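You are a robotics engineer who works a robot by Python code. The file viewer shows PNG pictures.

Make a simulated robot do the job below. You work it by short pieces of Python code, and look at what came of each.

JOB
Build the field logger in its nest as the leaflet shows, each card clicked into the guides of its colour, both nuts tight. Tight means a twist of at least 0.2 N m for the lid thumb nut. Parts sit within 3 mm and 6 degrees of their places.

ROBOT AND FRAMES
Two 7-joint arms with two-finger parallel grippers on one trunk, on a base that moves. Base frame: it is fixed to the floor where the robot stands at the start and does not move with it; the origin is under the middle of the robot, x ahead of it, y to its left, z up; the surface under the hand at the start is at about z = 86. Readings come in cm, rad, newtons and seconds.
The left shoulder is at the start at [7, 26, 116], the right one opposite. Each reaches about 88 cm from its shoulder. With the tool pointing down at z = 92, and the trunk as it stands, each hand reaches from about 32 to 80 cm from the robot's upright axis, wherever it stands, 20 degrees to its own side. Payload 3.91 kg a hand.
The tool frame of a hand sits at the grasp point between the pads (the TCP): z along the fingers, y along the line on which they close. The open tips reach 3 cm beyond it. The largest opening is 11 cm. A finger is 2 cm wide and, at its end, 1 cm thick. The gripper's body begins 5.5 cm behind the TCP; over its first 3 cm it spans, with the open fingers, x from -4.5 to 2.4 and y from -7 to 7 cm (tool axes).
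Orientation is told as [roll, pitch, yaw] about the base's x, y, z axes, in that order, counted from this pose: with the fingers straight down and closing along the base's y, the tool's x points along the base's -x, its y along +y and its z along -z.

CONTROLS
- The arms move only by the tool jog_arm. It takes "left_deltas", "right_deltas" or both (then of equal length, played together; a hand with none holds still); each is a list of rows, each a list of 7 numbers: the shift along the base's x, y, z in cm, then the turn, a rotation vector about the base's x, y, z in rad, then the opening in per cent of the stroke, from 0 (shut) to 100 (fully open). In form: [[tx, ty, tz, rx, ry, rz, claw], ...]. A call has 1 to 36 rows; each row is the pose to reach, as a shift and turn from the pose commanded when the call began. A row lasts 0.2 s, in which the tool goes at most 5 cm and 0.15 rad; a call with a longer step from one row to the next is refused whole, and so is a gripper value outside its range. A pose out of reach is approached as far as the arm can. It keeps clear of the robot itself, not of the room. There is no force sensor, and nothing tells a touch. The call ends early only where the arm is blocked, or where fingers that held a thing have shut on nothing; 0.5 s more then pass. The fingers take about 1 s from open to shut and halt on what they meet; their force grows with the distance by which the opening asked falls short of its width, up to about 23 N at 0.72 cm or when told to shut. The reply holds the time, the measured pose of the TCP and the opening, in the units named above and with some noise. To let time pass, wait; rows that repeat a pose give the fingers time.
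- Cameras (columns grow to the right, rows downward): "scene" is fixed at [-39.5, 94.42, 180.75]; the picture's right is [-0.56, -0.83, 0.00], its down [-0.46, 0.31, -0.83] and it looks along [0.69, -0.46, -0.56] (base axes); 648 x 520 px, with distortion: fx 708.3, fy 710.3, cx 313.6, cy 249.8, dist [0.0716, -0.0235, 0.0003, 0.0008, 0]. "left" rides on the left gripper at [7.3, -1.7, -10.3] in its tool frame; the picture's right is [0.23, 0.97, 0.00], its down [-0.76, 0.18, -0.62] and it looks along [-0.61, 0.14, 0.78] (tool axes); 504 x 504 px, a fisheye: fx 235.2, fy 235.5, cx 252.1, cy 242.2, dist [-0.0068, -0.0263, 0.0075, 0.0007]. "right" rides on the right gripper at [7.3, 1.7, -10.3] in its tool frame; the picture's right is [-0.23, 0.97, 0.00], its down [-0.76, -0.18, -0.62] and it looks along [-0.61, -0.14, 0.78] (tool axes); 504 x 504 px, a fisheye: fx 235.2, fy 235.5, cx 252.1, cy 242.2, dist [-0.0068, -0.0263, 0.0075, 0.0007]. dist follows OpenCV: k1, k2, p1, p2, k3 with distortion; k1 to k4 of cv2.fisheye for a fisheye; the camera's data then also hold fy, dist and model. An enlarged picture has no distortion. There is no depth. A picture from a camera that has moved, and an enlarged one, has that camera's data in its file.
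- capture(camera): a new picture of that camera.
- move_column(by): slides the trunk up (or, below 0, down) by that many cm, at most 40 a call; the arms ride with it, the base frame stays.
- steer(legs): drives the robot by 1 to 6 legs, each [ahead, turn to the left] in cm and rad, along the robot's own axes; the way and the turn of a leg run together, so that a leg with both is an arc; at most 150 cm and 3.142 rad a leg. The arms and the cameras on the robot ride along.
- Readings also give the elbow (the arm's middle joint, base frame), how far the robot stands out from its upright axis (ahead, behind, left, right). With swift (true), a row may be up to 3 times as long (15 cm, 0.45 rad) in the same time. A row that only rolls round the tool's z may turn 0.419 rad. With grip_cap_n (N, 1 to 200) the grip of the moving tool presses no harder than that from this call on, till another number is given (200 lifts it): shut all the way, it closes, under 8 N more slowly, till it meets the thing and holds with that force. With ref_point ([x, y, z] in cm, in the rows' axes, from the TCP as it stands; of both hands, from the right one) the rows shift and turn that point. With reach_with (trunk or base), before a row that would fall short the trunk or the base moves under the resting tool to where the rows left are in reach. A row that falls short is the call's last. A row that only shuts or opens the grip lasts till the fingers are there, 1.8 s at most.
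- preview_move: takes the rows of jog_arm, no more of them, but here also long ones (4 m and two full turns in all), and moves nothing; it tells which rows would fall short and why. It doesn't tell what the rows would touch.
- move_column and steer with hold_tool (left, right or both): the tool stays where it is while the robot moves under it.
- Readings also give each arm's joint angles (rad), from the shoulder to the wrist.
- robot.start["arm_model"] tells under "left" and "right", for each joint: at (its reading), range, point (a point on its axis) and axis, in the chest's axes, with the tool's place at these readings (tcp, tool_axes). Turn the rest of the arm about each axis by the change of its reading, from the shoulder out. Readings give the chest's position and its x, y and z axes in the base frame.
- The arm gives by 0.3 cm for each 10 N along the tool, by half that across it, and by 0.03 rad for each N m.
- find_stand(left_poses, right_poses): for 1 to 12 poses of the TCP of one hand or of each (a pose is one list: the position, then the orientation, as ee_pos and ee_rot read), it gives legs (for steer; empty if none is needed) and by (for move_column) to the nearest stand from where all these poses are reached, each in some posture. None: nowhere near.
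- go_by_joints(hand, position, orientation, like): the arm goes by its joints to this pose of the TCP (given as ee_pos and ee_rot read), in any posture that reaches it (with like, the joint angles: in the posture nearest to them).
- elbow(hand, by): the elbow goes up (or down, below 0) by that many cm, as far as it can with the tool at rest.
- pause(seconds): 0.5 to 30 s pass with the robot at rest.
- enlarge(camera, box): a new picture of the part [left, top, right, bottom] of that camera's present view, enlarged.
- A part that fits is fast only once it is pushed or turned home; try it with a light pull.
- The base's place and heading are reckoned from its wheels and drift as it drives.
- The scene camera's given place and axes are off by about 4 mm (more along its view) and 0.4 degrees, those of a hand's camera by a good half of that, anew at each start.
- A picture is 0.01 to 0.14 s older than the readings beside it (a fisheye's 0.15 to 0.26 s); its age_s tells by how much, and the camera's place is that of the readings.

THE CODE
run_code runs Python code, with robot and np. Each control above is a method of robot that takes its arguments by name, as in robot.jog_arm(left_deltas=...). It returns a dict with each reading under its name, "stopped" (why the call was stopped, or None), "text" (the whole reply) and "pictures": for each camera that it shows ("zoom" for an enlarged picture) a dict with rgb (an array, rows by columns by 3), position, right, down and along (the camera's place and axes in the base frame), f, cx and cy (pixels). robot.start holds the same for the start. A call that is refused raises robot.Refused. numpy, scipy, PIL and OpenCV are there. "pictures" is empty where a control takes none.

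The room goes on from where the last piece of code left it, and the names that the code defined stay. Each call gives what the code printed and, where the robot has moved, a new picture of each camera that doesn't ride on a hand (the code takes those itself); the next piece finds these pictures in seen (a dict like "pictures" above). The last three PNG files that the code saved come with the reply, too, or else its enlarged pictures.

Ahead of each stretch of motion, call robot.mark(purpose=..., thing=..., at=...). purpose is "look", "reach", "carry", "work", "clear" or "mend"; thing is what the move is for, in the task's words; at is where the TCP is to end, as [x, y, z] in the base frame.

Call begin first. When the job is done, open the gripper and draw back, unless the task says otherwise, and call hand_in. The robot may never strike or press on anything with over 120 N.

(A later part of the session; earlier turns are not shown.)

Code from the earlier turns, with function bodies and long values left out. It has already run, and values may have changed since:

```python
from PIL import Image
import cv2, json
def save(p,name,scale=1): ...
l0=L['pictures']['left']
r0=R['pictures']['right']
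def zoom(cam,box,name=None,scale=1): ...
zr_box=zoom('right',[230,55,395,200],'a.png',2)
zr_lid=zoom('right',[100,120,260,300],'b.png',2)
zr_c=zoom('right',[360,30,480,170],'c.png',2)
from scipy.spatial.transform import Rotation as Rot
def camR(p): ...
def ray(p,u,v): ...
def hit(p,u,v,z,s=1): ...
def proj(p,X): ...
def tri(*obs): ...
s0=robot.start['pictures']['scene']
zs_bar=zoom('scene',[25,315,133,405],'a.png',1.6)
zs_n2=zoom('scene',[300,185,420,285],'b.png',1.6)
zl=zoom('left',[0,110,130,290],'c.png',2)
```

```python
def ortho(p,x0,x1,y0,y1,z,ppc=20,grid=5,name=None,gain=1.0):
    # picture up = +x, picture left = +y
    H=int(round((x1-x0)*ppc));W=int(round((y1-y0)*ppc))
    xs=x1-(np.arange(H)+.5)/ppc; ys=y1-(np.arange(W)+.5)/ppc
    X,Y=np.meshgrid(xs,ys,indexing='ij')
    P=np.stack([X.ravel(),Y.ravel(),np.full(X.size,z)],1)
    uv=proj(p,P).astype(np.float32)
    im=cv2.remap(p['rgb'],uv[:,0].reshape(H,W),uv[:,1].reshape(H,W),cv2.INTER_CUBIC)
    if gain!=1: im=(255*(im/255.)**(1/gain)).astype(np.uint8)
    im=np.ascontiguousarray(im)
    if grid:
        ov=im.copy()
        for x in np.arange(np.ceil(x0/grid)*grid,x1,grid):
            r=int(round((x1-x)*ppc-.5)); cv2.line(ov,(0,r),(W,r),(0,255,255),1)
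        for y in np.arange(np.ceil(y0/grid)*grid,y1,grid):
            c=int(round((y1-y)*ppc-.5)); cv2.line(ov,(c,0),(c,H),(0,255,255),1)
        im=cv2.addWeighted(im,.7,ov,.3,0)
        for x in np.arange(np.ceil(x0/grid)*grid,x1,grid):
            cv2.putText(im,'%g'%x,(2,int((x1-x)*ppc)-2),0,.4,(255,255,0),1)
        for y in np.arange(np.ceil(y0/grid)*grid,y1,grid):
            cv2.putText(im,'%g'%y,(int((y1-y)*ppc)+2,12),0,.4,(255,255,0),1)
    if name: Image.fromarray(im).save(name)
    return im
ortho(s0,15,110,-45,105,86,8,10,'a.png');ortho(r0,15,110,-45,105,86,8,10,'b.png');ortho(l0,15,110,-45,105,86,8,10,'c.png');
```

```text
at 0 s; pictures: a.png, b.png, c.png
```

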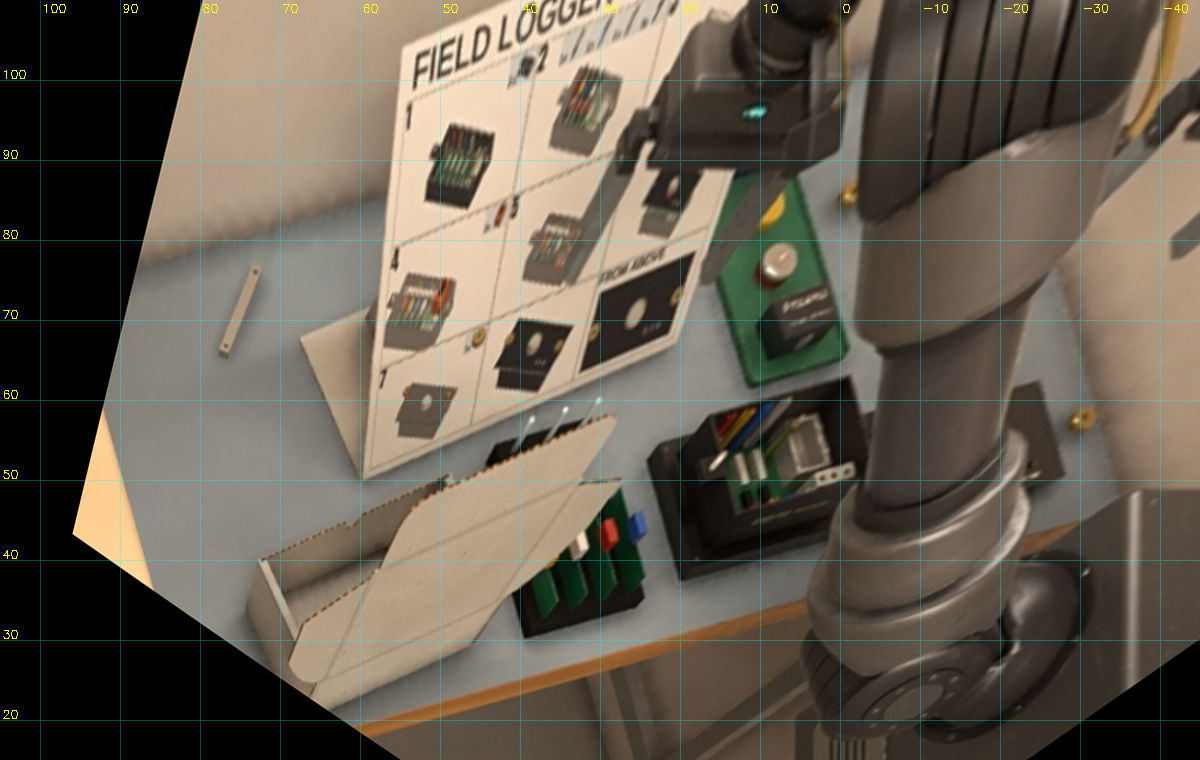

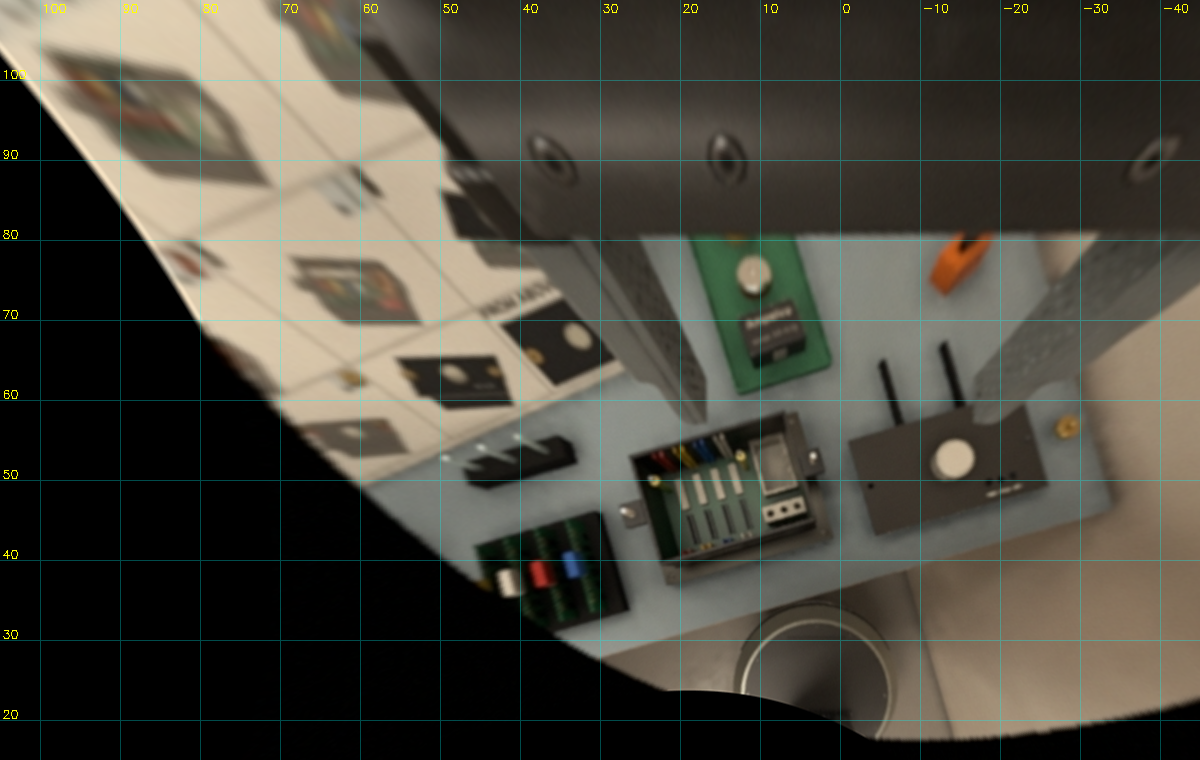

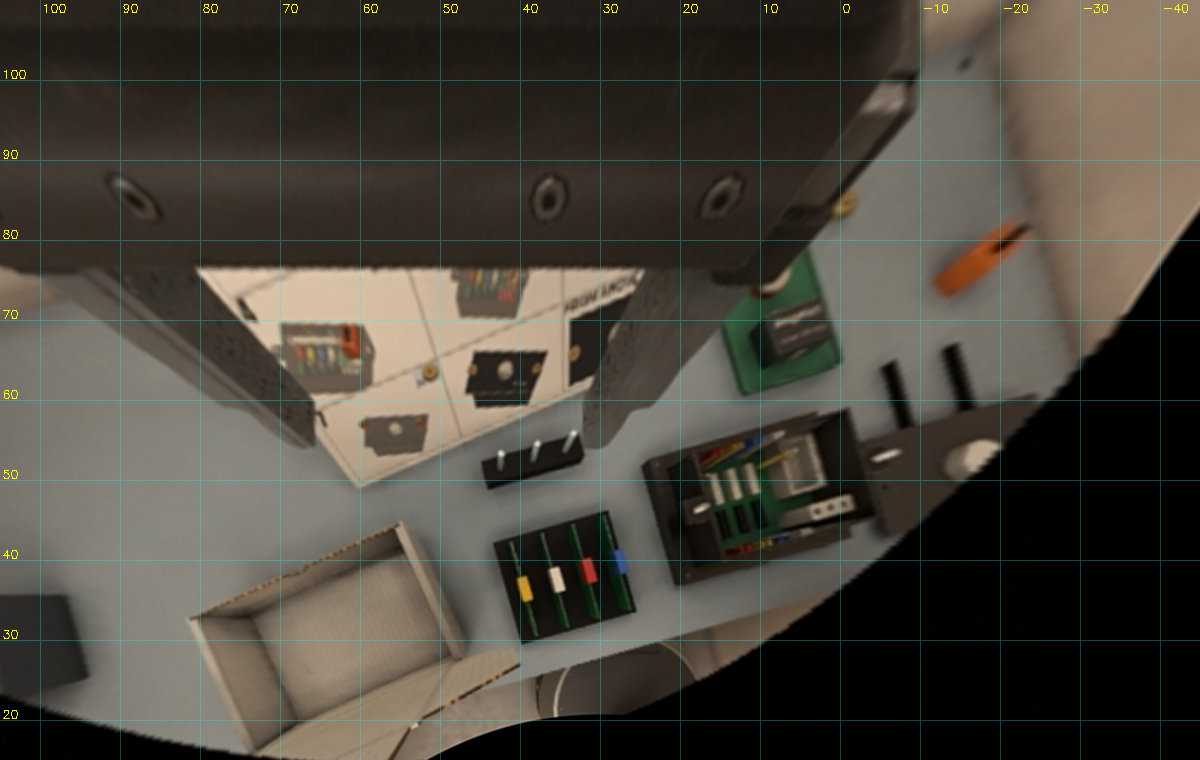

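```python
zs_box=zoom('scene',[345,245,465,350]); zs_rack=zoom('scene',[305,320,413,415])
zl_box=zoom('left',[35,80,140,185],'a.png',2)
zl_rack=zoom('left',[145,42,245,138],'b.png',2)
zl_pipe=zoom('left',[163,130,247,214],'c.png',2)
for n,a,b in [('studL',(328,426),(744,557)),('pinR',(494,226),(360,843)),('pinL',(278,398),(634,701)),('h1',(742,331),(246,677)),('h2',(772,305),(206,700)),('h3',(803,280),(168,722)),('cNL',(546,545),(640,351)),('cFL',(166,359),(695,757)),('cFR',(542,75),(245,977)),('screwNL',(549,732),(597,303))]:
    print(n,tri((zs_box,*a,1.6),(zr_box,*b,2)))
```

```text
studL (array([44.41 , 22.059, 94.982]), [0.038, 0.038])
pinR (array([50.75 , 11.355, 92.985]), [0.108, 0.108])
pinL (array([48.227, 20.527, 92.77 ]), [0.063, 0.063])
h1 (array([44.64 ,  8.093, 91.968]), [0.21, 0.21])
h2 (array([45.027,  6.683, 91.979]), [0.199, 0.199])
h3 (array([45.385,  5.29 , 92.006]), [0.215, 0.215])
cNL (array([39.23 , 19.296, 93.446]), [0.045, 0.045])
cFL (array([50.344, 22.465, 93.452]), [0.007, 0.007])
cFR (array([54.59 ,  6.546, 93.842]), [0.125, 0.125])
screwNL (array([37.903, 19.951, 88.742]), [0.114, 0.114])
at 0 s; pictures: a.png, b.png, c.png
```

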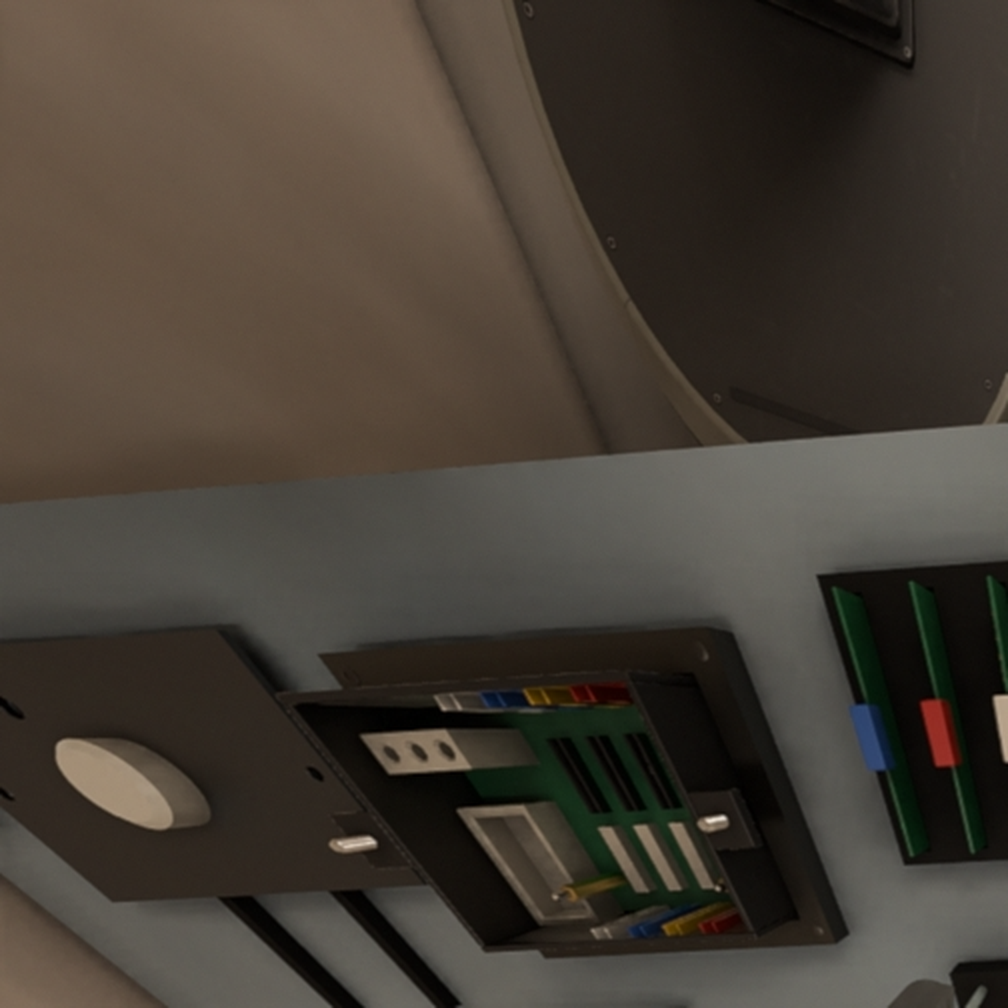

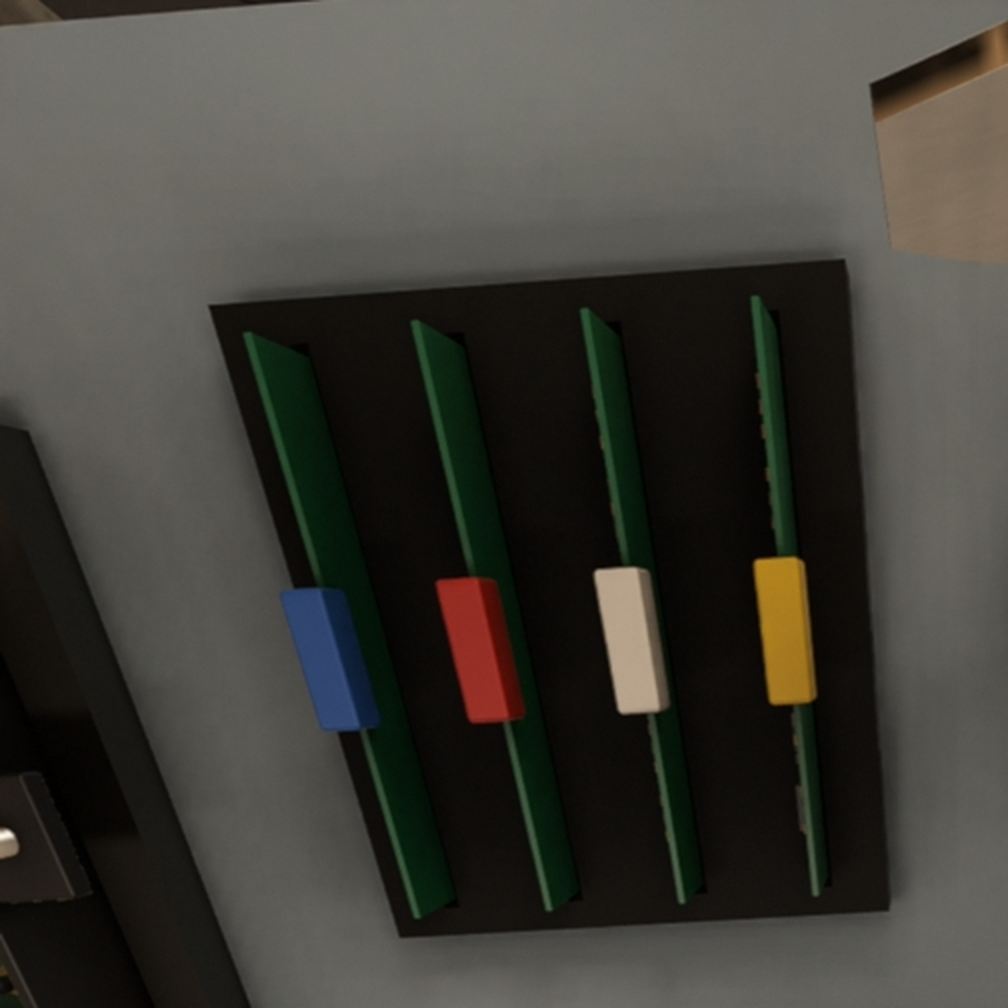

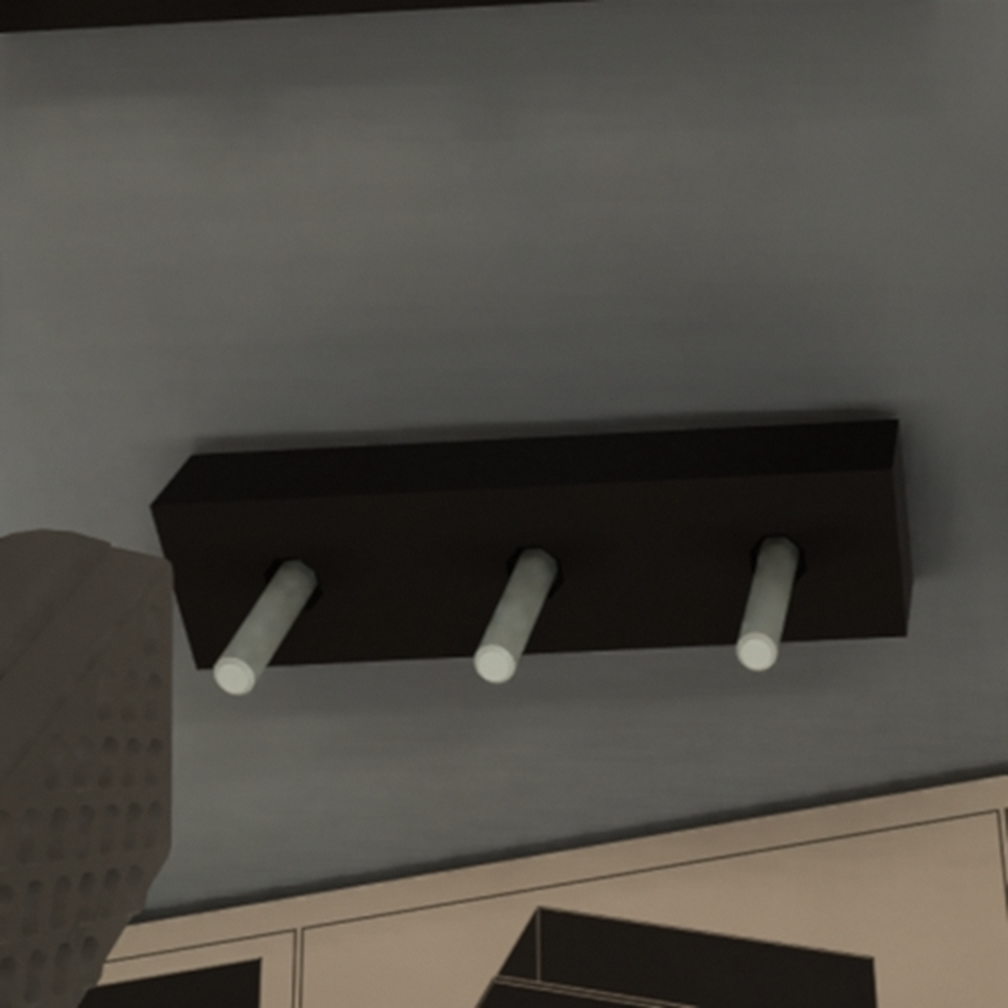

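```python
import time
t=time.time()
ps=[robot.capture(camera='left') for i in range(6)]
print(time.time()-t, ps[0].keys())
for q in ps:
    p=q['pictures']['left'];print(p['position'],p['right'],p['along'])
zs_pipe=zoom('scene',[250,295,358,382],'a.png',1.6)
zl_f1=zoom('left',[95,165,190,265],'b.png',2)
zl_f2=zoom('left',[310,200,410,300],'c.png',2)
```

```text
4.941013336181641 dict_keys(['stopped', 'text', 'taken', 'pictures'])
[ 35.48  43.63 125.84] [-0.226  0.974 -0.002] [ 0.607  0.139 -0.782]
[ 35.48  43.63 125.84] [-0.226  0.974 -0.002] [ 0.607  0.139 -0.782]
[ 35.48  43.63 125.84] [-0.226  0.974 -0.002] [ 0.607  0.139 -0.782]
[ 35.48  43.63 125.84] [-0.226  0.974 -0.002] [ 0.607  0.139 -0.782]
[ 35.48  43.63 125.84] [-0.226  0.974 -0.002] [ 0.607  0.139 -0.782]
[ 35.48  43.63 125.84] [-0.226  0.974 -0.002] [ 0.607  0.139 -0.782]
at 0 s; pictures: a.png, b.png, c.png
```

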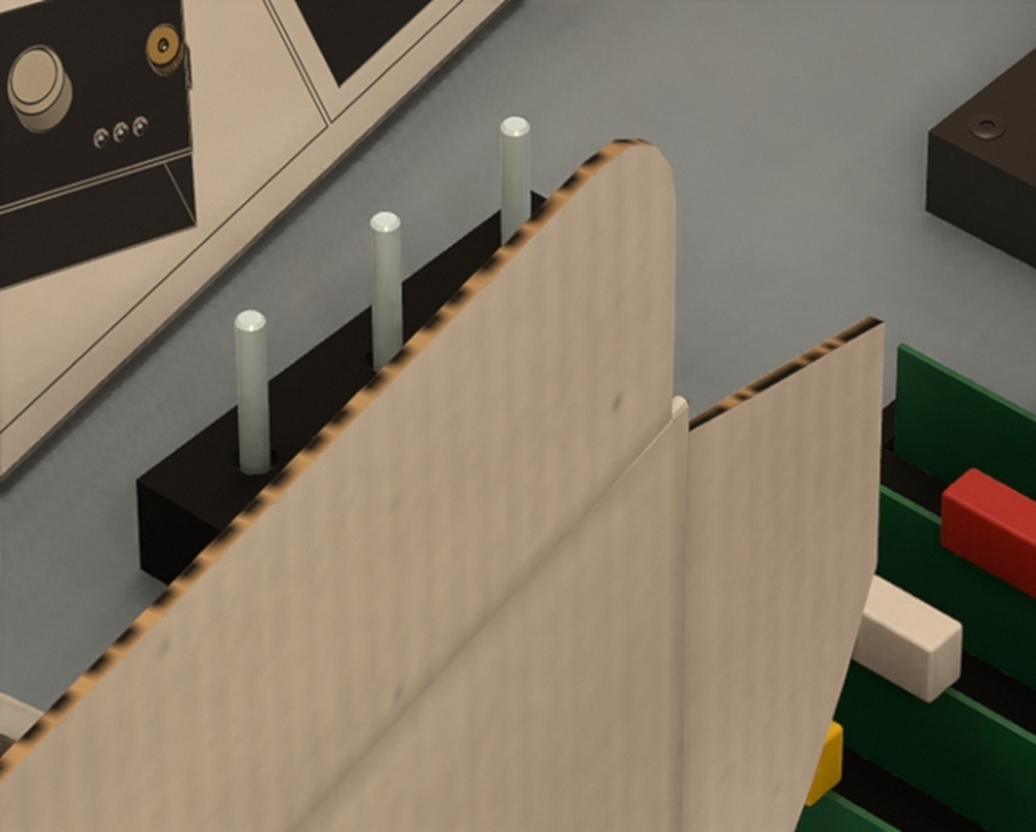

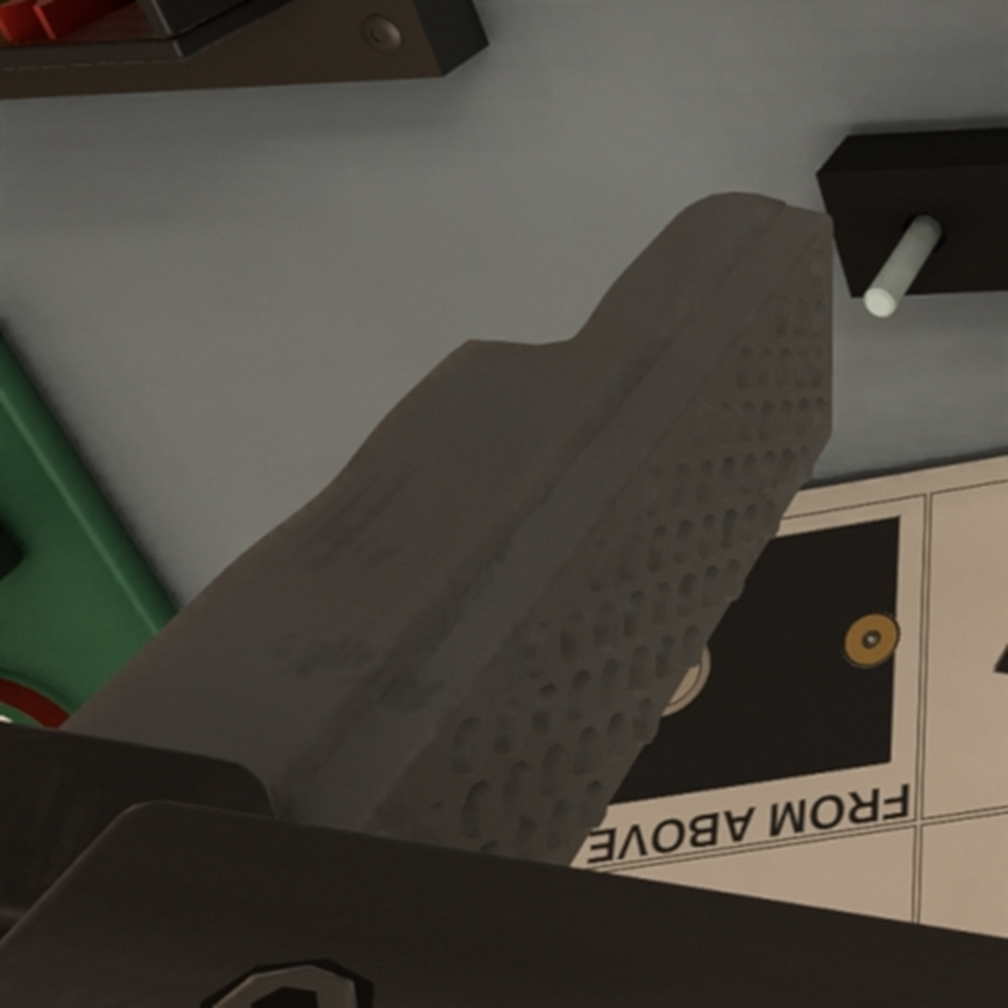

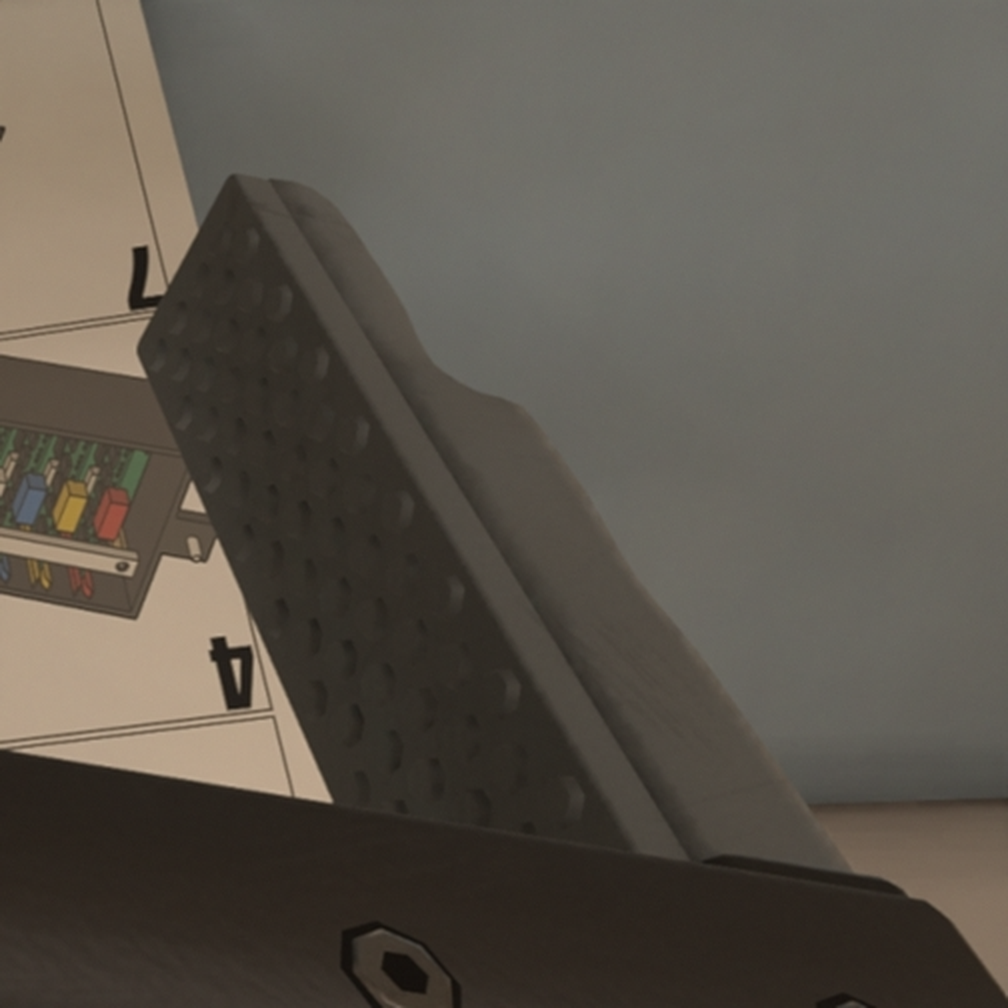

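```python
R0=np.diag([-1.,1,-1])
def rpy2R(r): return Rot.from_euler('xyz',r).as_matrix()@R0
def R2rpy(R): return Rot.from_matrix(R@R0.T).as_euler('xyz')
st=robot.start
def tool(side,s=None):
    s=s or st
    return np.array(s[side+'_ee_pos'],float),rpy2R(s[side+'_ee_rot'])
def uvs(u,v,s): return ((u+.5)/s-.5,(v+.5)/s-.5)
tp,tR=tool('left')
for p,uv,y in [(zl_f1,(832,215),-5.5),(zl_f1,(832,436),-5.5),(zl_f2,(233,173),5.5),(zl_f2,(137,351),5.5)]:
    o,d=ray(p,*uvs(*uv,2));o=tR.T@(o-tp);d=tR.T@d
    print(o+d*(y-o[1])/d[1], o+d*(3-o[2])/d[2])
print(tR.T@(l0['position']-tp),tR.T@camR(l0))
tp,tR=tool('right');print(tR.T@(r0['position']-tp),tR.T@camR(r0))
for n,a,b,c in [('blueN',(796,319),(247,333),(362,447)),('blueF',(385,97),(418,918),(350,758)),('redN',(695,410),(415,321),(477,369)),('whiteN',(590,503),(585,309),(604,282)),('yelN',(482,603),(755,296),(745,188))]:
    print(n,tri((zs_rack,*a,1.6),(zl_rack,*b,2),(zr_c,*c,2)),tri((zl_rack,*b,2),(zr_c,*c,2)))
for n,a,b,c in [('p1',(515,124),(233,677),(398,926)),('p2',(385,219),(494,664),(488,885)),('p3',(250,318),(756,652),(586,842))]:
    print(n,tri((zs_pipe,*a,1.6),(zl_pipe,*b,2),(zr_c,*c,2)),tri((zl_pipe,*b,2),(zr_c,*c,2)))
print('flap',tri((zs_pipe,884,321,1.6),(zl_rack,871,85,2)))
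print('lidcorner',tri((zs_pipe,681,399,1.6),(l0,666,42,2)))
print('bluetab',tri((zs_rack,648,175,1.6),(zl_rack,281,591,2)),tri((zs_rack,554,125,1.6),(zl_rack,320,729,2)),tri((zs_rack,622,198,1.6),(zl_rack,325,589,2)))
zs_fl=zoom('scene',[222,200,330,287],'a.png',1.6)
zs_fr=zoom('scene',[410,115,518,202],'b.png',1.6)
zoom('scene',[330,280,648,520],'c.png',1.6);
```

```text
[ 1.113 -5.5    2.798] [ 1.019 -5.557  3.   ]
[-0.805 -5.5    2.801] [-0.927 -5.557  3.   ]
[1.124 5.5   2.72 ] [0.993 5.656 3.   ]
[-0.794  5.5    2.717] [-0.968  5.658  3.   ]
[  7.23   -1.77  -10.313] [[ 0.226 -0.761 -0.608]
 [ 0.974  0.178  0.139]
 [ 0.002 -0.624  0.782]]
[  7.26    1.65  -10.357] [[-0.227 -0.763 -0.605]
 [ 0.974 -0.178 -0.142]
 [ 0.    -0.621  0.783]]
blueN (array([34.036, 27.986, 90.611]), [0.262, 0.248, 0.12]) (array([34.054, 28.147, 90.354]), [0.072, 0.072])
blueF (array([44.492, 30.98 , 90.663]), [0.23, 0.265, 0.097]) (array([44.541, 31.135, 90.302]), [0.02, 0.02])
redN (array([33.051, 31.445, 90.61 ]), [0.241, 0.24, 0.104]) (array([33.057, 31.611, 90.345]), [0.058, 0.058])
whiteN (array([32.069, 34.895, 90.609]), [0.222, 0.247, 0.093]) (array([32.047, 35.075, 90.295]), [0.038, 0.038])
yelN (array([31.092, 38.344, 90.563]), [0.193, 0.218, 0.103]) (array([31.069, 38.524, 90.279]), [0.052, 0.052])
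p1 (array([52.731, 34.785, 92.506]), [0.256, 0.259, 0.147]) (array([52.822, 34.945, 92.117]), [0.006, 0.006])
p2 (array([51.635, 38.614, 92.479]), [0.257, 0.241, 0.184]) (array([51.712, 38.79 , 92.073]), [0.025, 0.025])
p3 (array([50.568, 42.447, 92.461]), [0.232, 0.216, 0.18]) (array([50.634, 42.633, 92.069]), [0.015, 0.015])
flap (array([ 31.042,  41.616, 105.988]), [0.205, 0.205])
lidcorner (array([ 28.549,  47.479, 108.948]), [0.185, 0.185])
bluetab (array([38.018, 28.906, 92.214]), [0.236, 0.236]) (array([40.442, 29.543, 92.214]), [0.204, 0.204]) (array([37.749, 29.845, 92.222]), [0.258, 0.258])
at 0 s; pictures: a.png, b.png, c.png
```

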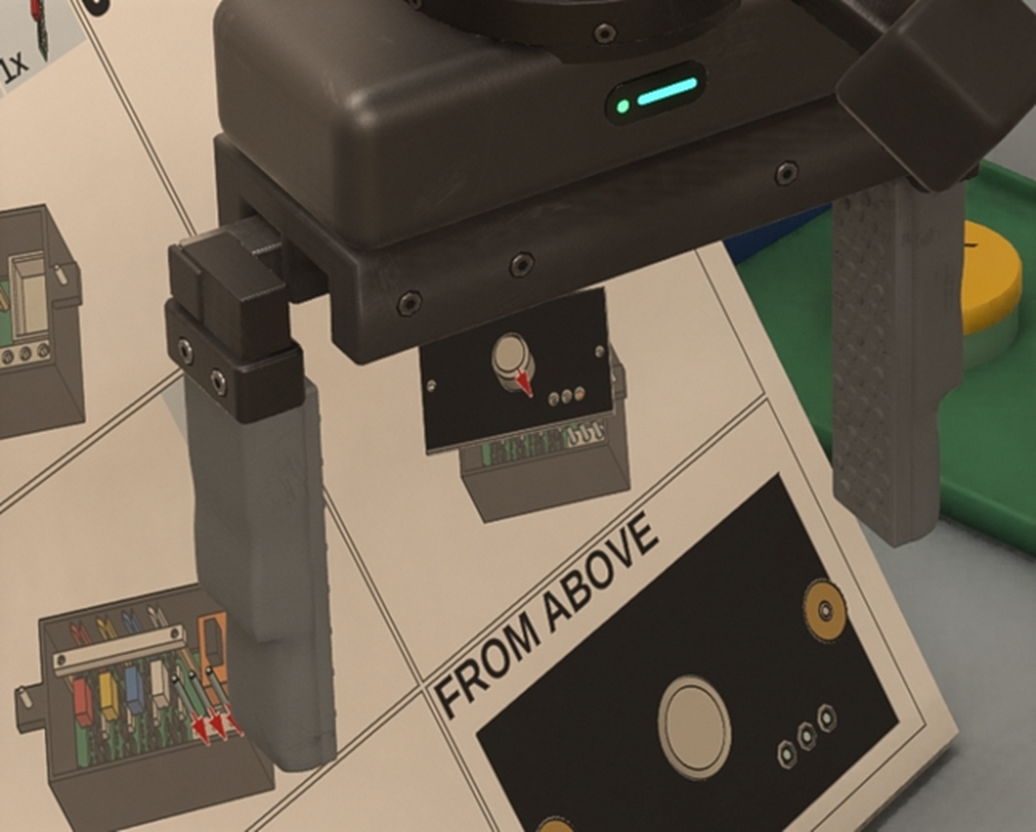

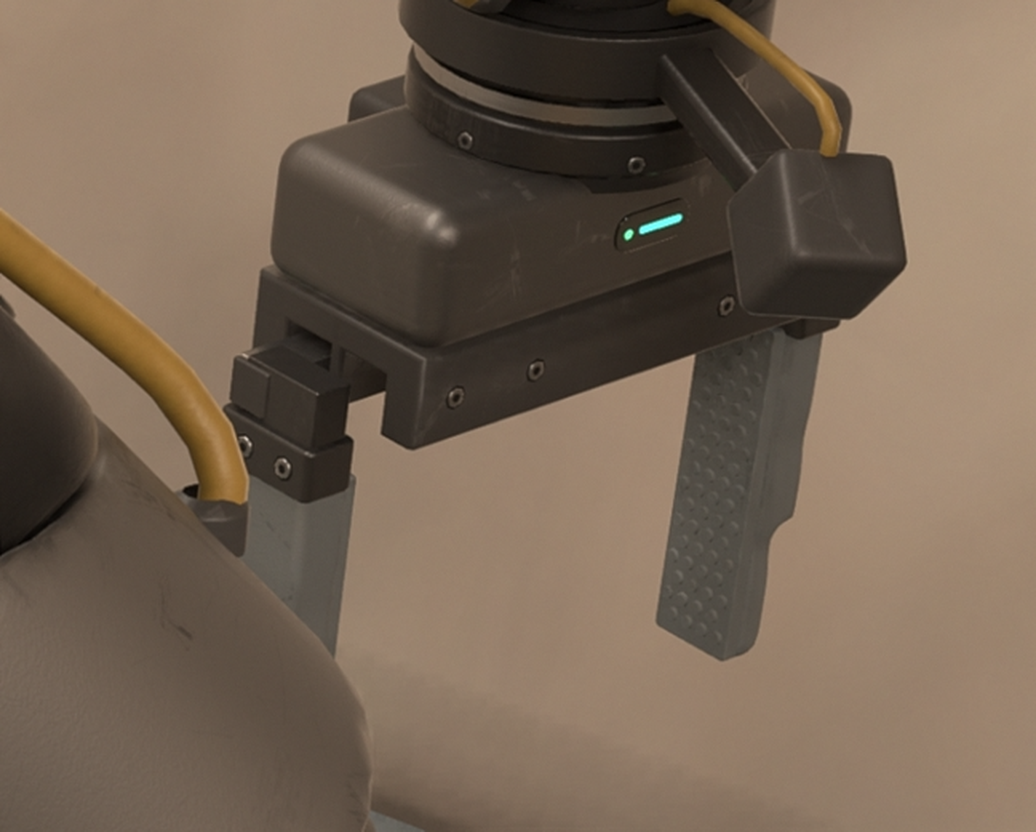

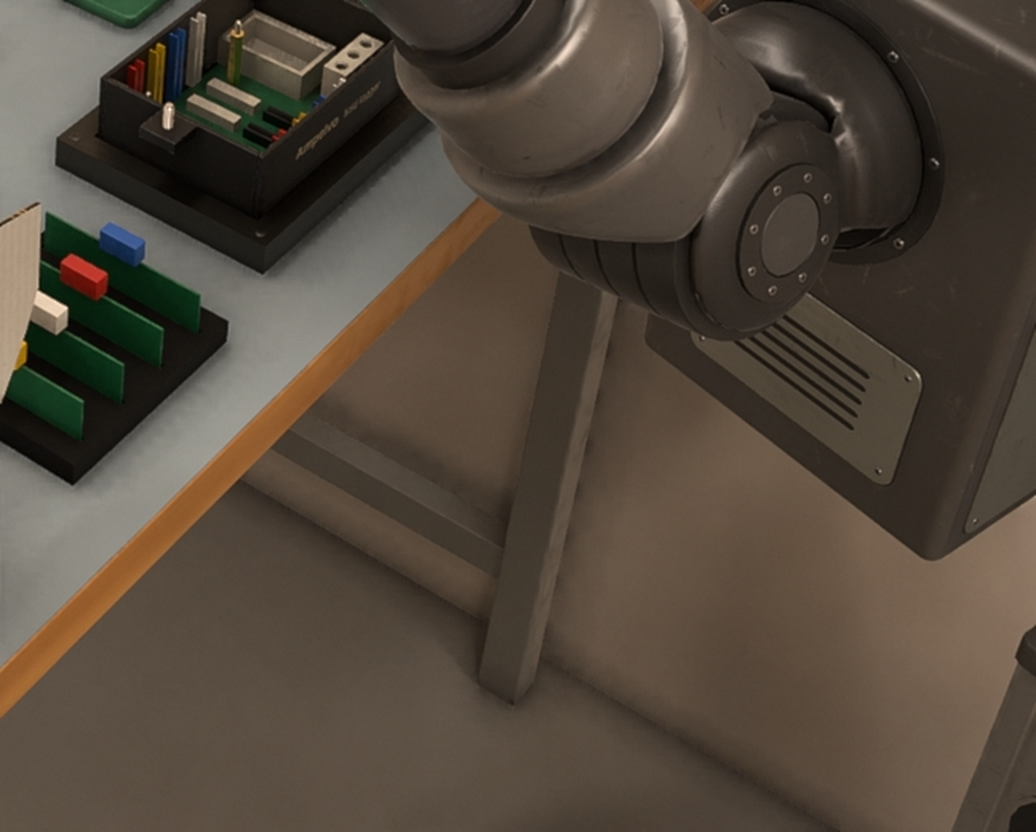

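```python
zr_f1=zoom('right',[95,200,195,300],'a.png',2)
zr_f2=zoom('right',[320,165,420,265],'b.png',2)
zl_body=zoom('left',[95,200,415,420],'c.png',2)
```

```text
at 0 s; pictures: a.png, b.png, c.png
```

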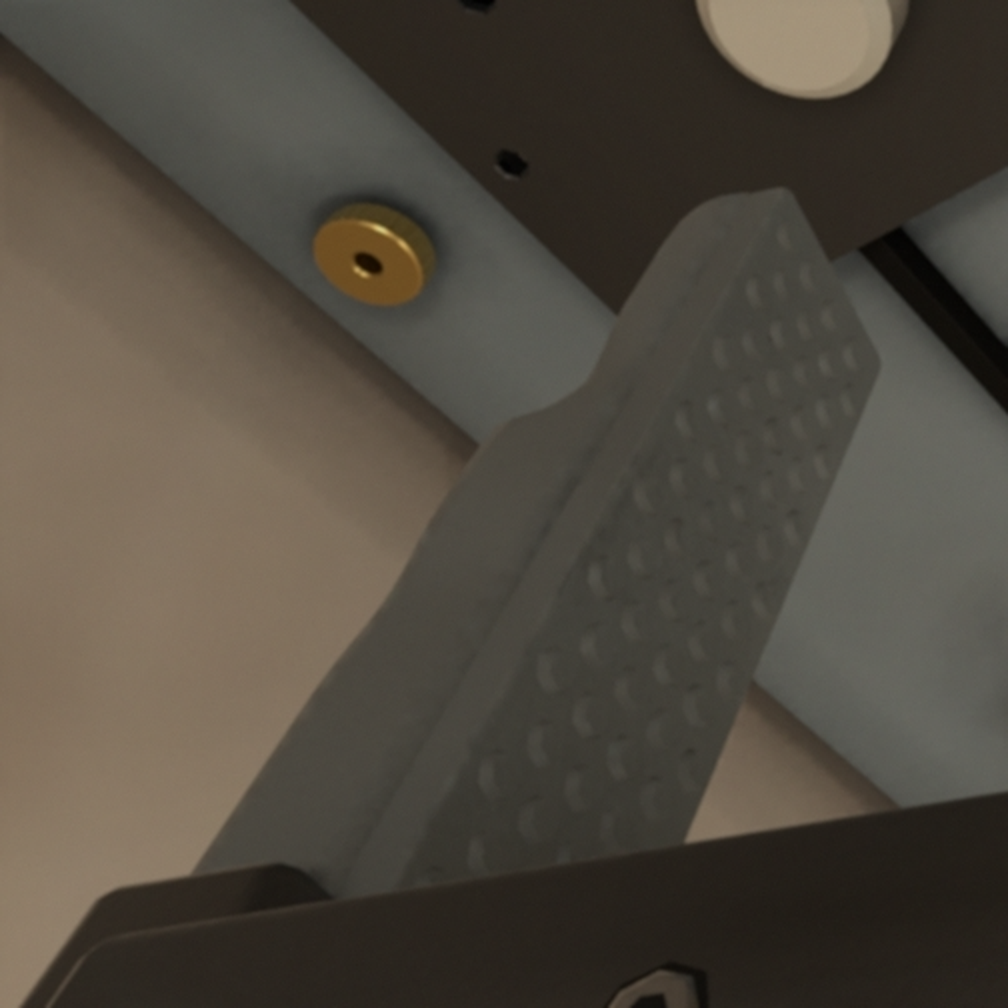

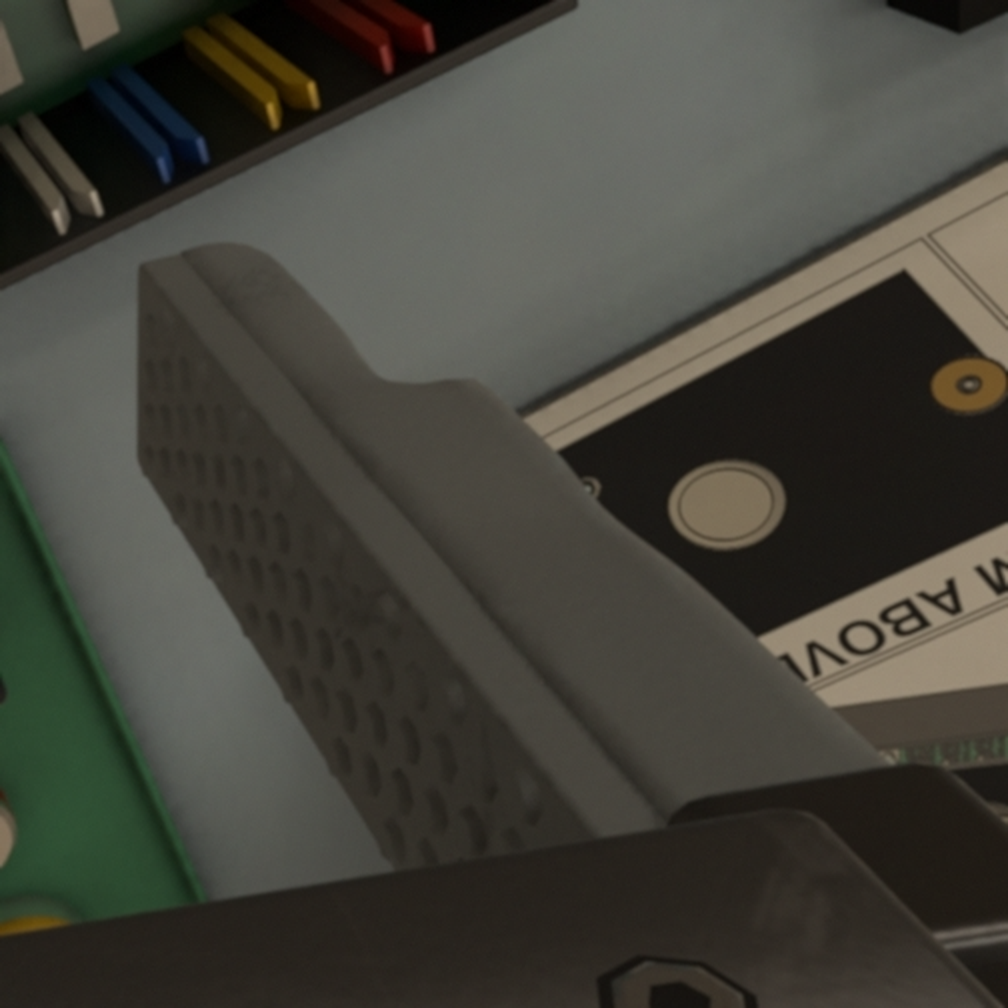

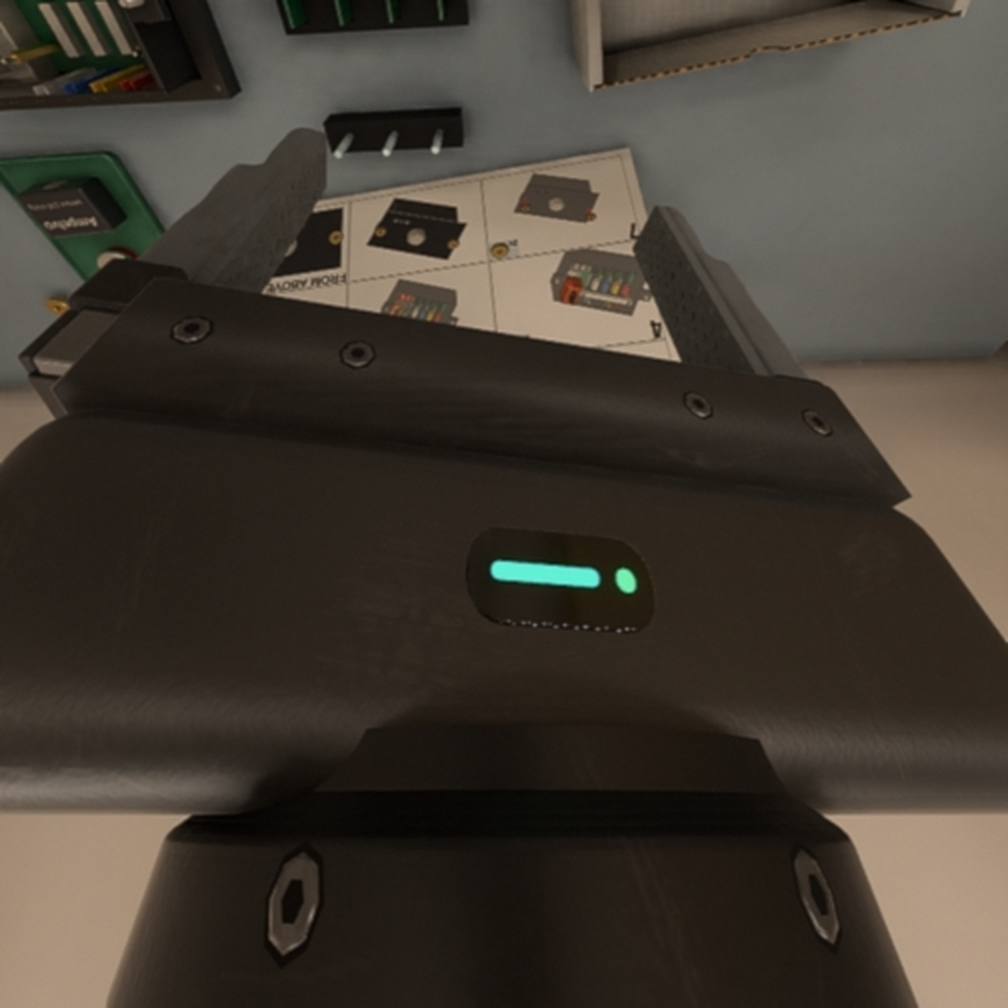

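```python
from scipy.optimize import least_squares
def Rz(a): c,s=np.cos(a),np.sin(a); return np.array([[c,-s,0],[s,c,0],[0,0,1.]])
def rv(v): return Rot.from_rotvec(v).as_matrix()
def orth(M): u,s,vt=np.linalg.svd(M); return u@vt
MN={'left':(np.array([7.25,-1.7,-10.33]),orth(np.array([[0.227,-0.762,-0.6065],[0.974,0.178,0.141],[0,-0.6225,0.7825]]))),
    'right':(np.array([7.25,1.7,-10.33]),orth(np.array([[-0.227,-0.762,-0.6065],[0.974,-0.178,-0.141],[0,-0.6225,0.7825]])))}
def handpose(p,side):
    R=camR(p)@MN[side][1].T; return p['position']-R@MN[side][0],R
PAR={}  # name -> [value, prior mean, prior sigma]
def par(n,v,s): v=np.atleast_1d(np.array(v,float)); PAR[n]=[v.copy(),v.copy(),np.ones(len(v))*s]
par('scene_t',[0,0,0],np.array([.4,.4,.8]));par('scene_r',[0,0,0],.007)
for s_ in('left','right'): par(s_+'_t',[0,0,0],np.array([.22,.22,.4]));par(s_+'_r',[0,0,0],.004)
def V(): return {k:v[0] for k,v in PAR.items()}
def fix(p,P=None):
    P=P or V(); c=p['cam']; R=p.get('_R')
    if R is None: R=p['_R']=camR(p)
    pos=p['position']+R@P[c+'_t']; R2=R@rv(P[c+'_r'])
    k=p.get('k')
    if c!='scene' and ('n_%s%s'%(c,k)) in P:
        n=P['n_%s%s'%(c,k)]; pos=pos+n[:3]; R2=rv(n[3:])@R2
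    b=p.get('b',0)
    if c!='scene' and b:
        d=P['base%d'%b]; Rb=rv(d[3:]); pos=Rb@(pos-C0)+C0+d[:3]; R2=Rb@R2
    q=dict(p); q.update(position=pos,right=R2[:,0],down=R2[:,1],along=R2[:,2],_R=R2); return q
C0=np.array([47.,13,92])
OBS=[]
def ob(p,fn,u,v,s,sig=2.,name=''):
    # fn: name of a free point or function of params ; u,v in the shown (scaled) picture
    if isinstance(fn,str): name=fn; fn=(lambda n:(lambda P:P[n]))(fn)
    OBS.append((p,fn,np.array(uvs(u,v,s)),sig/s,name))
def fproj(q,X):
    if 'dist' in q: return proj(q,X)[0]
    c=(X-q['position'])@q['_R']; return np.array([q['f']*c[0]/c[2]+q['cx'],q.get('fy',q['f'])*c[1]/c[2]+q['cy']])
def solve(free=None,obs=None,show=2.5):
    obs=obs or OBS
    keys=[k for k in PAR if free is None or k in free]
    idx=np.cumsum([0]+[len(PAR[k][0]) for k in keys])
    def unpack(x):
        P=V(); P.update({k:x[idx[i]:idx[i+1]] for i,k in enumerate(keys)}); return P
    def res(x):
        P=unpack(x); cache={}; r=[]
        for p,fn,uv,sig,n in obs:
            if id(p) not in cache: cache[id(p)]=fix(p,P)
            r.append((fproj(cache[id(p)],fn(P))-uv)/sig)
        for k in keys: r.append((P[k]-PAR[k][1])/PAR[k][2])
        return np.concatenate(r)
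    x0=np.concatenate([PAR[k][0] for k in keys])
    so=least_squares(res,x0,loss='soft_l1',f_scale=2.,x_scale='jac',max_nfev=40)
    P=unpack(so.x); cov=np.linalg.pinv(so.jac.T@so.jac); sd=np.sqrt(np.diag(cov))
    global SD; SD={}
    for i,k in enumerate(keys): PAR[k][0]=P[k].copy(); SD[k]=sd[idx[i]:idx[i+1]]
    r=res(so.x)[:2*len(obs)].reshape(-1,2)
    print('rms',np.sqrt((r**2).mean()))
    for o,e in zip(obs,r):
        if np.abs(e).max()>show: print('  big',o[0]['cam'],o[0].get('k'),o[4],e)
def pr(*ks):
    for k in ks or PAR: print(k,np.round(PAR[k][0],4).tolist(),'+-',np.round(SD.get(k,0),4).tolist())
for p in (s0,zs_box,zs_rack,zs_pipe,zs_fl,zs_fr,zs_bar,zs_n2): p['cam']='scene'
for p in (l0,zl,zl_box,zl_rack,zl_pipe,zl_f1,zl_f2,zl_body): p['cam']='left';p['k']=0
for p in (r0,zr_box,zr_lid,zr_c,zr_f1,zr_f2): p['cam']='right';p['k']=0
def toolpt(p,side,f):
    def g(P):
        t,R=handpose(p,side); return t+R@np.array(f(P))
    return g
par('scr',[2.4,2.7,5.,-6.5],2.);par('led',[2.8,1.,-9.5],2.);par('pad',[.96,5.52,3.0],np.array([.1,.05,.15]))
S=[lambda P,i=i:(P['scr'][0],[-P['scr'][2],-P['scr'][1],P['scr'][1],P['scr'][2]][i],P['scr'][3]) for i in range(4)]
LED=lambda P:P['led']
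def PAD(sx,sy): return lambda P:P['pad']*[sx,sy,1]
for i,uv in enumerate([(192,329),(357,353),(698,404),(818,422)]): ob(zl_body,toolpt(l0,'left',S[i]),*uv,2,2,'S%d'%i)
ob(zl_body,toolpt(l0,'left',LED),626,580,2,2,'led')
for i,uv in enumerate([(218,630),(310,626),(655,581),(794,548)]): ob(r0,toolpt(r0,'right',S[i]),*uv,2,2,'S%d'%i)
ob(r0,toolpt(r0,'right',LED),515,778.5,2,2,'led')
for i,uv in [(1,(786,173)),(2,(521,264)),(3,(409,303))]: ob(zs_fl,toolpt(l0,'left',S[i]),*uv,1.6,2,'S%d'%i)
ob(zs_fl,toolpt(l0,'left',LED),623,106,1.6,2,'led')
for i,uv in [(1,(726,305)),(2,(535,369)),(3,(456,396))]: ob(zs_fr,toolpt(r0,'right',S[i]),*uv,1.6,2,'S%d'%i)
ob(zs_fr,toolpt(r0,'right',LED),628.5,234.5,1.6,2,'led')
for p,uv,sg in [(zl_f1,(832,215),(1,-1)),(zl_f1,(832,436),(-1,-1)),(zl_f2,(233,173),(1,1)),(zl_f2,(137,351),(-1,1))]: ob(p,toolpt(l0,'left',PAD(*sg)),*uv,2,3,'pad')
for p,uv,sg in [(zr_f1,(789,186),(1,-1)),(zr_f1,(882,362),(-1,-1)),(zr_f2,(139,263),(1,1)),(zr_f2,(137,464),(-1,1))]: ob(p,toolpt(r0,'right',PAD(*sg)),*uv,2,3,'pad')
for uv,sg in [((894,548),(1,-1)),((834,498),(-1,-1))]: ob(zs_fl,toolpt(l0,'left',PAD(*sg)),*uv,1.6,3,'pad')
for uv,sg in [((721,661),(1,-1)),((655,622),(-1,-1))]: ob(zs_fr,toolpt(r0,'right',PAD(*sg)),*uv,1.6,3,'pad')
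def freept(n,*o,sig=2.):
    if n not in PAR: par(n,tri(*[(fix(a[0]),)+a[1:] for a in o])[0],50.)
    for a in o: ob(a[0],n,a[1],a[2],a[3],sig)
# the case: centre x,y, rim z, yaw
par('box',[46.9,13,93.3,.277],np.array([5,5,5,.3]))
def B(u,v,z,P=None):
    P=P or V(); b=P['box']; return b[:3]+Rz(b[3])@np.array([u,v,z],float)
def toB(X): b=PAR['box'][0]; return (np.array(X)-b[:3])@Rz(b[3])
par('half',[5.75,8.25],1.);par('stud',[9.45,1.5],1.);par('pins',[3.2,7.,-2.6,-.6],2.);par('holes',[-3.5,-5.5,1.45,-1.6],2.);par('nscr',[6.75,9.25,-4.8],2.)
COR=lambda a,b:(lambda P:B(a*P['half'][0],b*P['half'][1],0,P))
STUD=lambda b:(lambda P:B(0,b*P['stud'][0],P['stud'][1],P))
PIN=lambda i:(lambda P:B(P['pins'][0],P['pins'][1+i],P['pins'][3],P))
HOLE=lambda i:(lambda P:B(P['holes'][0],P['holes'][1]+(1-i)*P['holes'][2],P['holes'][3],P))
NS=lambda a,b:(lambda P:B(a*P['nscr'][0],b*P['nscr'][1],P['nscr'][2],P))
for n,f,a,b,c in [('studL',STUD(1),(328,426),(744,557),(706,825)),('studR',STUD(-1),None,(150,882),(337,846)),('pinR',PIN(1),(494,226),(360,843),(555,896)),('pinL',PIN(0),(278,398),(634,701),None),('h1',HOLE(0),(742,331),(246,677),(446,748)),('h2',HOLE(1),(772,305),(206,700),(419,751)),('h3',HOLE(2),(803,280),(168,722),(391,753)),('cNL',COR(-1,1),(546,545),(640,351),(630,671)),('cFL',COR(1,1),(164,359),(695,757),(753,936)),('cFR',COR(1,-1),(542,74),(245,977),(484,950)),('sNL',NS(-1,1),(549,732),(597,303),(700,651)),('sFL',NS(1,1),(104,501),None,(818,931)),('sNR',NS(-1,-1),None,(64,653),(351,675))]:
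    if a: ob(zs_box,f,*a,1.6,2,n)
    if b: ob(zr_box,f,*b,2,2,n)
    if c: ob(zl_box,f,*c,2,2,n)
ob(zl_f1,NS(1,1),381,32,2,2,'sFL');ob(zr_lid,NS(-1,-1),871,121,2,2,'sNR');ob(zr_lid,STUD(-1),970,380,2,2,'studR')
for n,a,b,c in [('blueN',(796,319),(247,333),(362,447)),('blueF',(385,97),(418,918),(350,758)),('redN',(695,410),(415,321),(477,369)),('whiteN',(590,503),(585,309),(604,282)),('yellowN',(482,603),(755,296),(745,188)),('redF',None,(549,911),(439,711)),('whiteF',None,(682,903),(535,659)),('yellowF',None,(816,896),(638,604))]:
    freept(n,*([(zs_rack,*a,1.6)] if a else []),(zl_rack,*b,2),(zr_c,*c,2))
for n,a,b,c in [('p1',(515,124),(233,677),(398,926)),('p2',(385,219),(494,664),(488,885)),('p3',(250,318),(756,652),(586,842))]:
    freept(n,(zs_pipe,*a,1.6),(zl_pipe,*b,2),(zr_c,*c,2))
t=time.time();solve();pr();print(time.time()-t)
```

```text
rms 0.464534495725895
scene_t [-0.1056, 0.1381, 1.7646] +- [0.162, 0.2025, 0.1647]
scene_r [-0.0028, -0.0016, -0.0041] +- [0.0016, 0.0014, 0.0011]
left_t [-0.182, 0.0378, 0.1055] +- [0.0189, 0.0781, 0.1089]
left_r [-0.0012, 0.0023, -0.0027] +- [0.002, 0.0012, 0.0009]
right_t [-0.0488, -0.0626, 0.1374] +- [0.0203, 0.0786, 0.1093]
right_r [0.0002, 0.0015, 0.0046] +- [0.0021, 0.0013, 0.001]
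scr [2.3527, 2.5046, 4.556, -6.4491] +- [0.0366, 0.0146, 0.0221, 0.1276]
led [2.4856, 0.6351, -8.8248] +- [0.0455, 0.0169, 0.1278]
pad [0.9639, 5.5538, 2.9202] +- [0.0105, 0.0226, 0.124]
box [47.2786, 13.1246, 92.9627, 0.2777] +- [0.0574, 0.0294, 0.1452, 0.0018]
half [5.8036, 8.386] +- [0.0286, 0.0303]
stud [9.6417, 1.5342] +- [0.0305, 0.0563]
pins [3.2705, 7.0671, -2.5687, -0.7162] +- [0.0389, 0.0493, 0.058, 0.0631]
holes [-3.5793, -5.462, 1.471, -1.6232] +- [0.0297, 0.0405, 0.0319, 0.0572]
nscr [6.8638, 9.3477, -4.5714] +- [0.0225, 0.0259, 0.0512]
blueN [34.2189, 28.0801, 90.4632] +- [0.0561, 0.0391, 0.1453]
blueF [44.6899, 31.0972, 90.4458] +- [0.0684, 0.0437, 0.1527]
redN [33.2289, 31.5284, 90.4736] +- [0.0559, 0.037, 0.1447]
whiteN [32.2469, 34.9723, 90.4924] +- [0.056, 0.0358, 0.1444]
yellowN [31.2543, 38.396, 90.4438] +- [0.0567, 0.0355, 0.145]
redF [43.7141, 34.5363, 90.5071] +- [0.069, 0.0492, 0.169]
whiteF [42.7087, 37.9763, 90.4955] +- [0.0684, 0.051, 0.1689]
yellowF [41.7385, 41.4182, 90.4403] +- [0.0678, 0.0548, 0.1696]
p1 [52.9449, 34.8989, 92.2316] +- [0.0733, 0.0392, 0.1575]
p2 [51.8312, 38.7258, 92.2332] +- [0.0703, 0.0367, 0.1557]
p3 [50.7402, 42.5449, 92.2229] +- [0.0675, 0.0362, 0.1536]
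3.0302648544311523
at 0 s; pictures: none, as the robot has not moved
```

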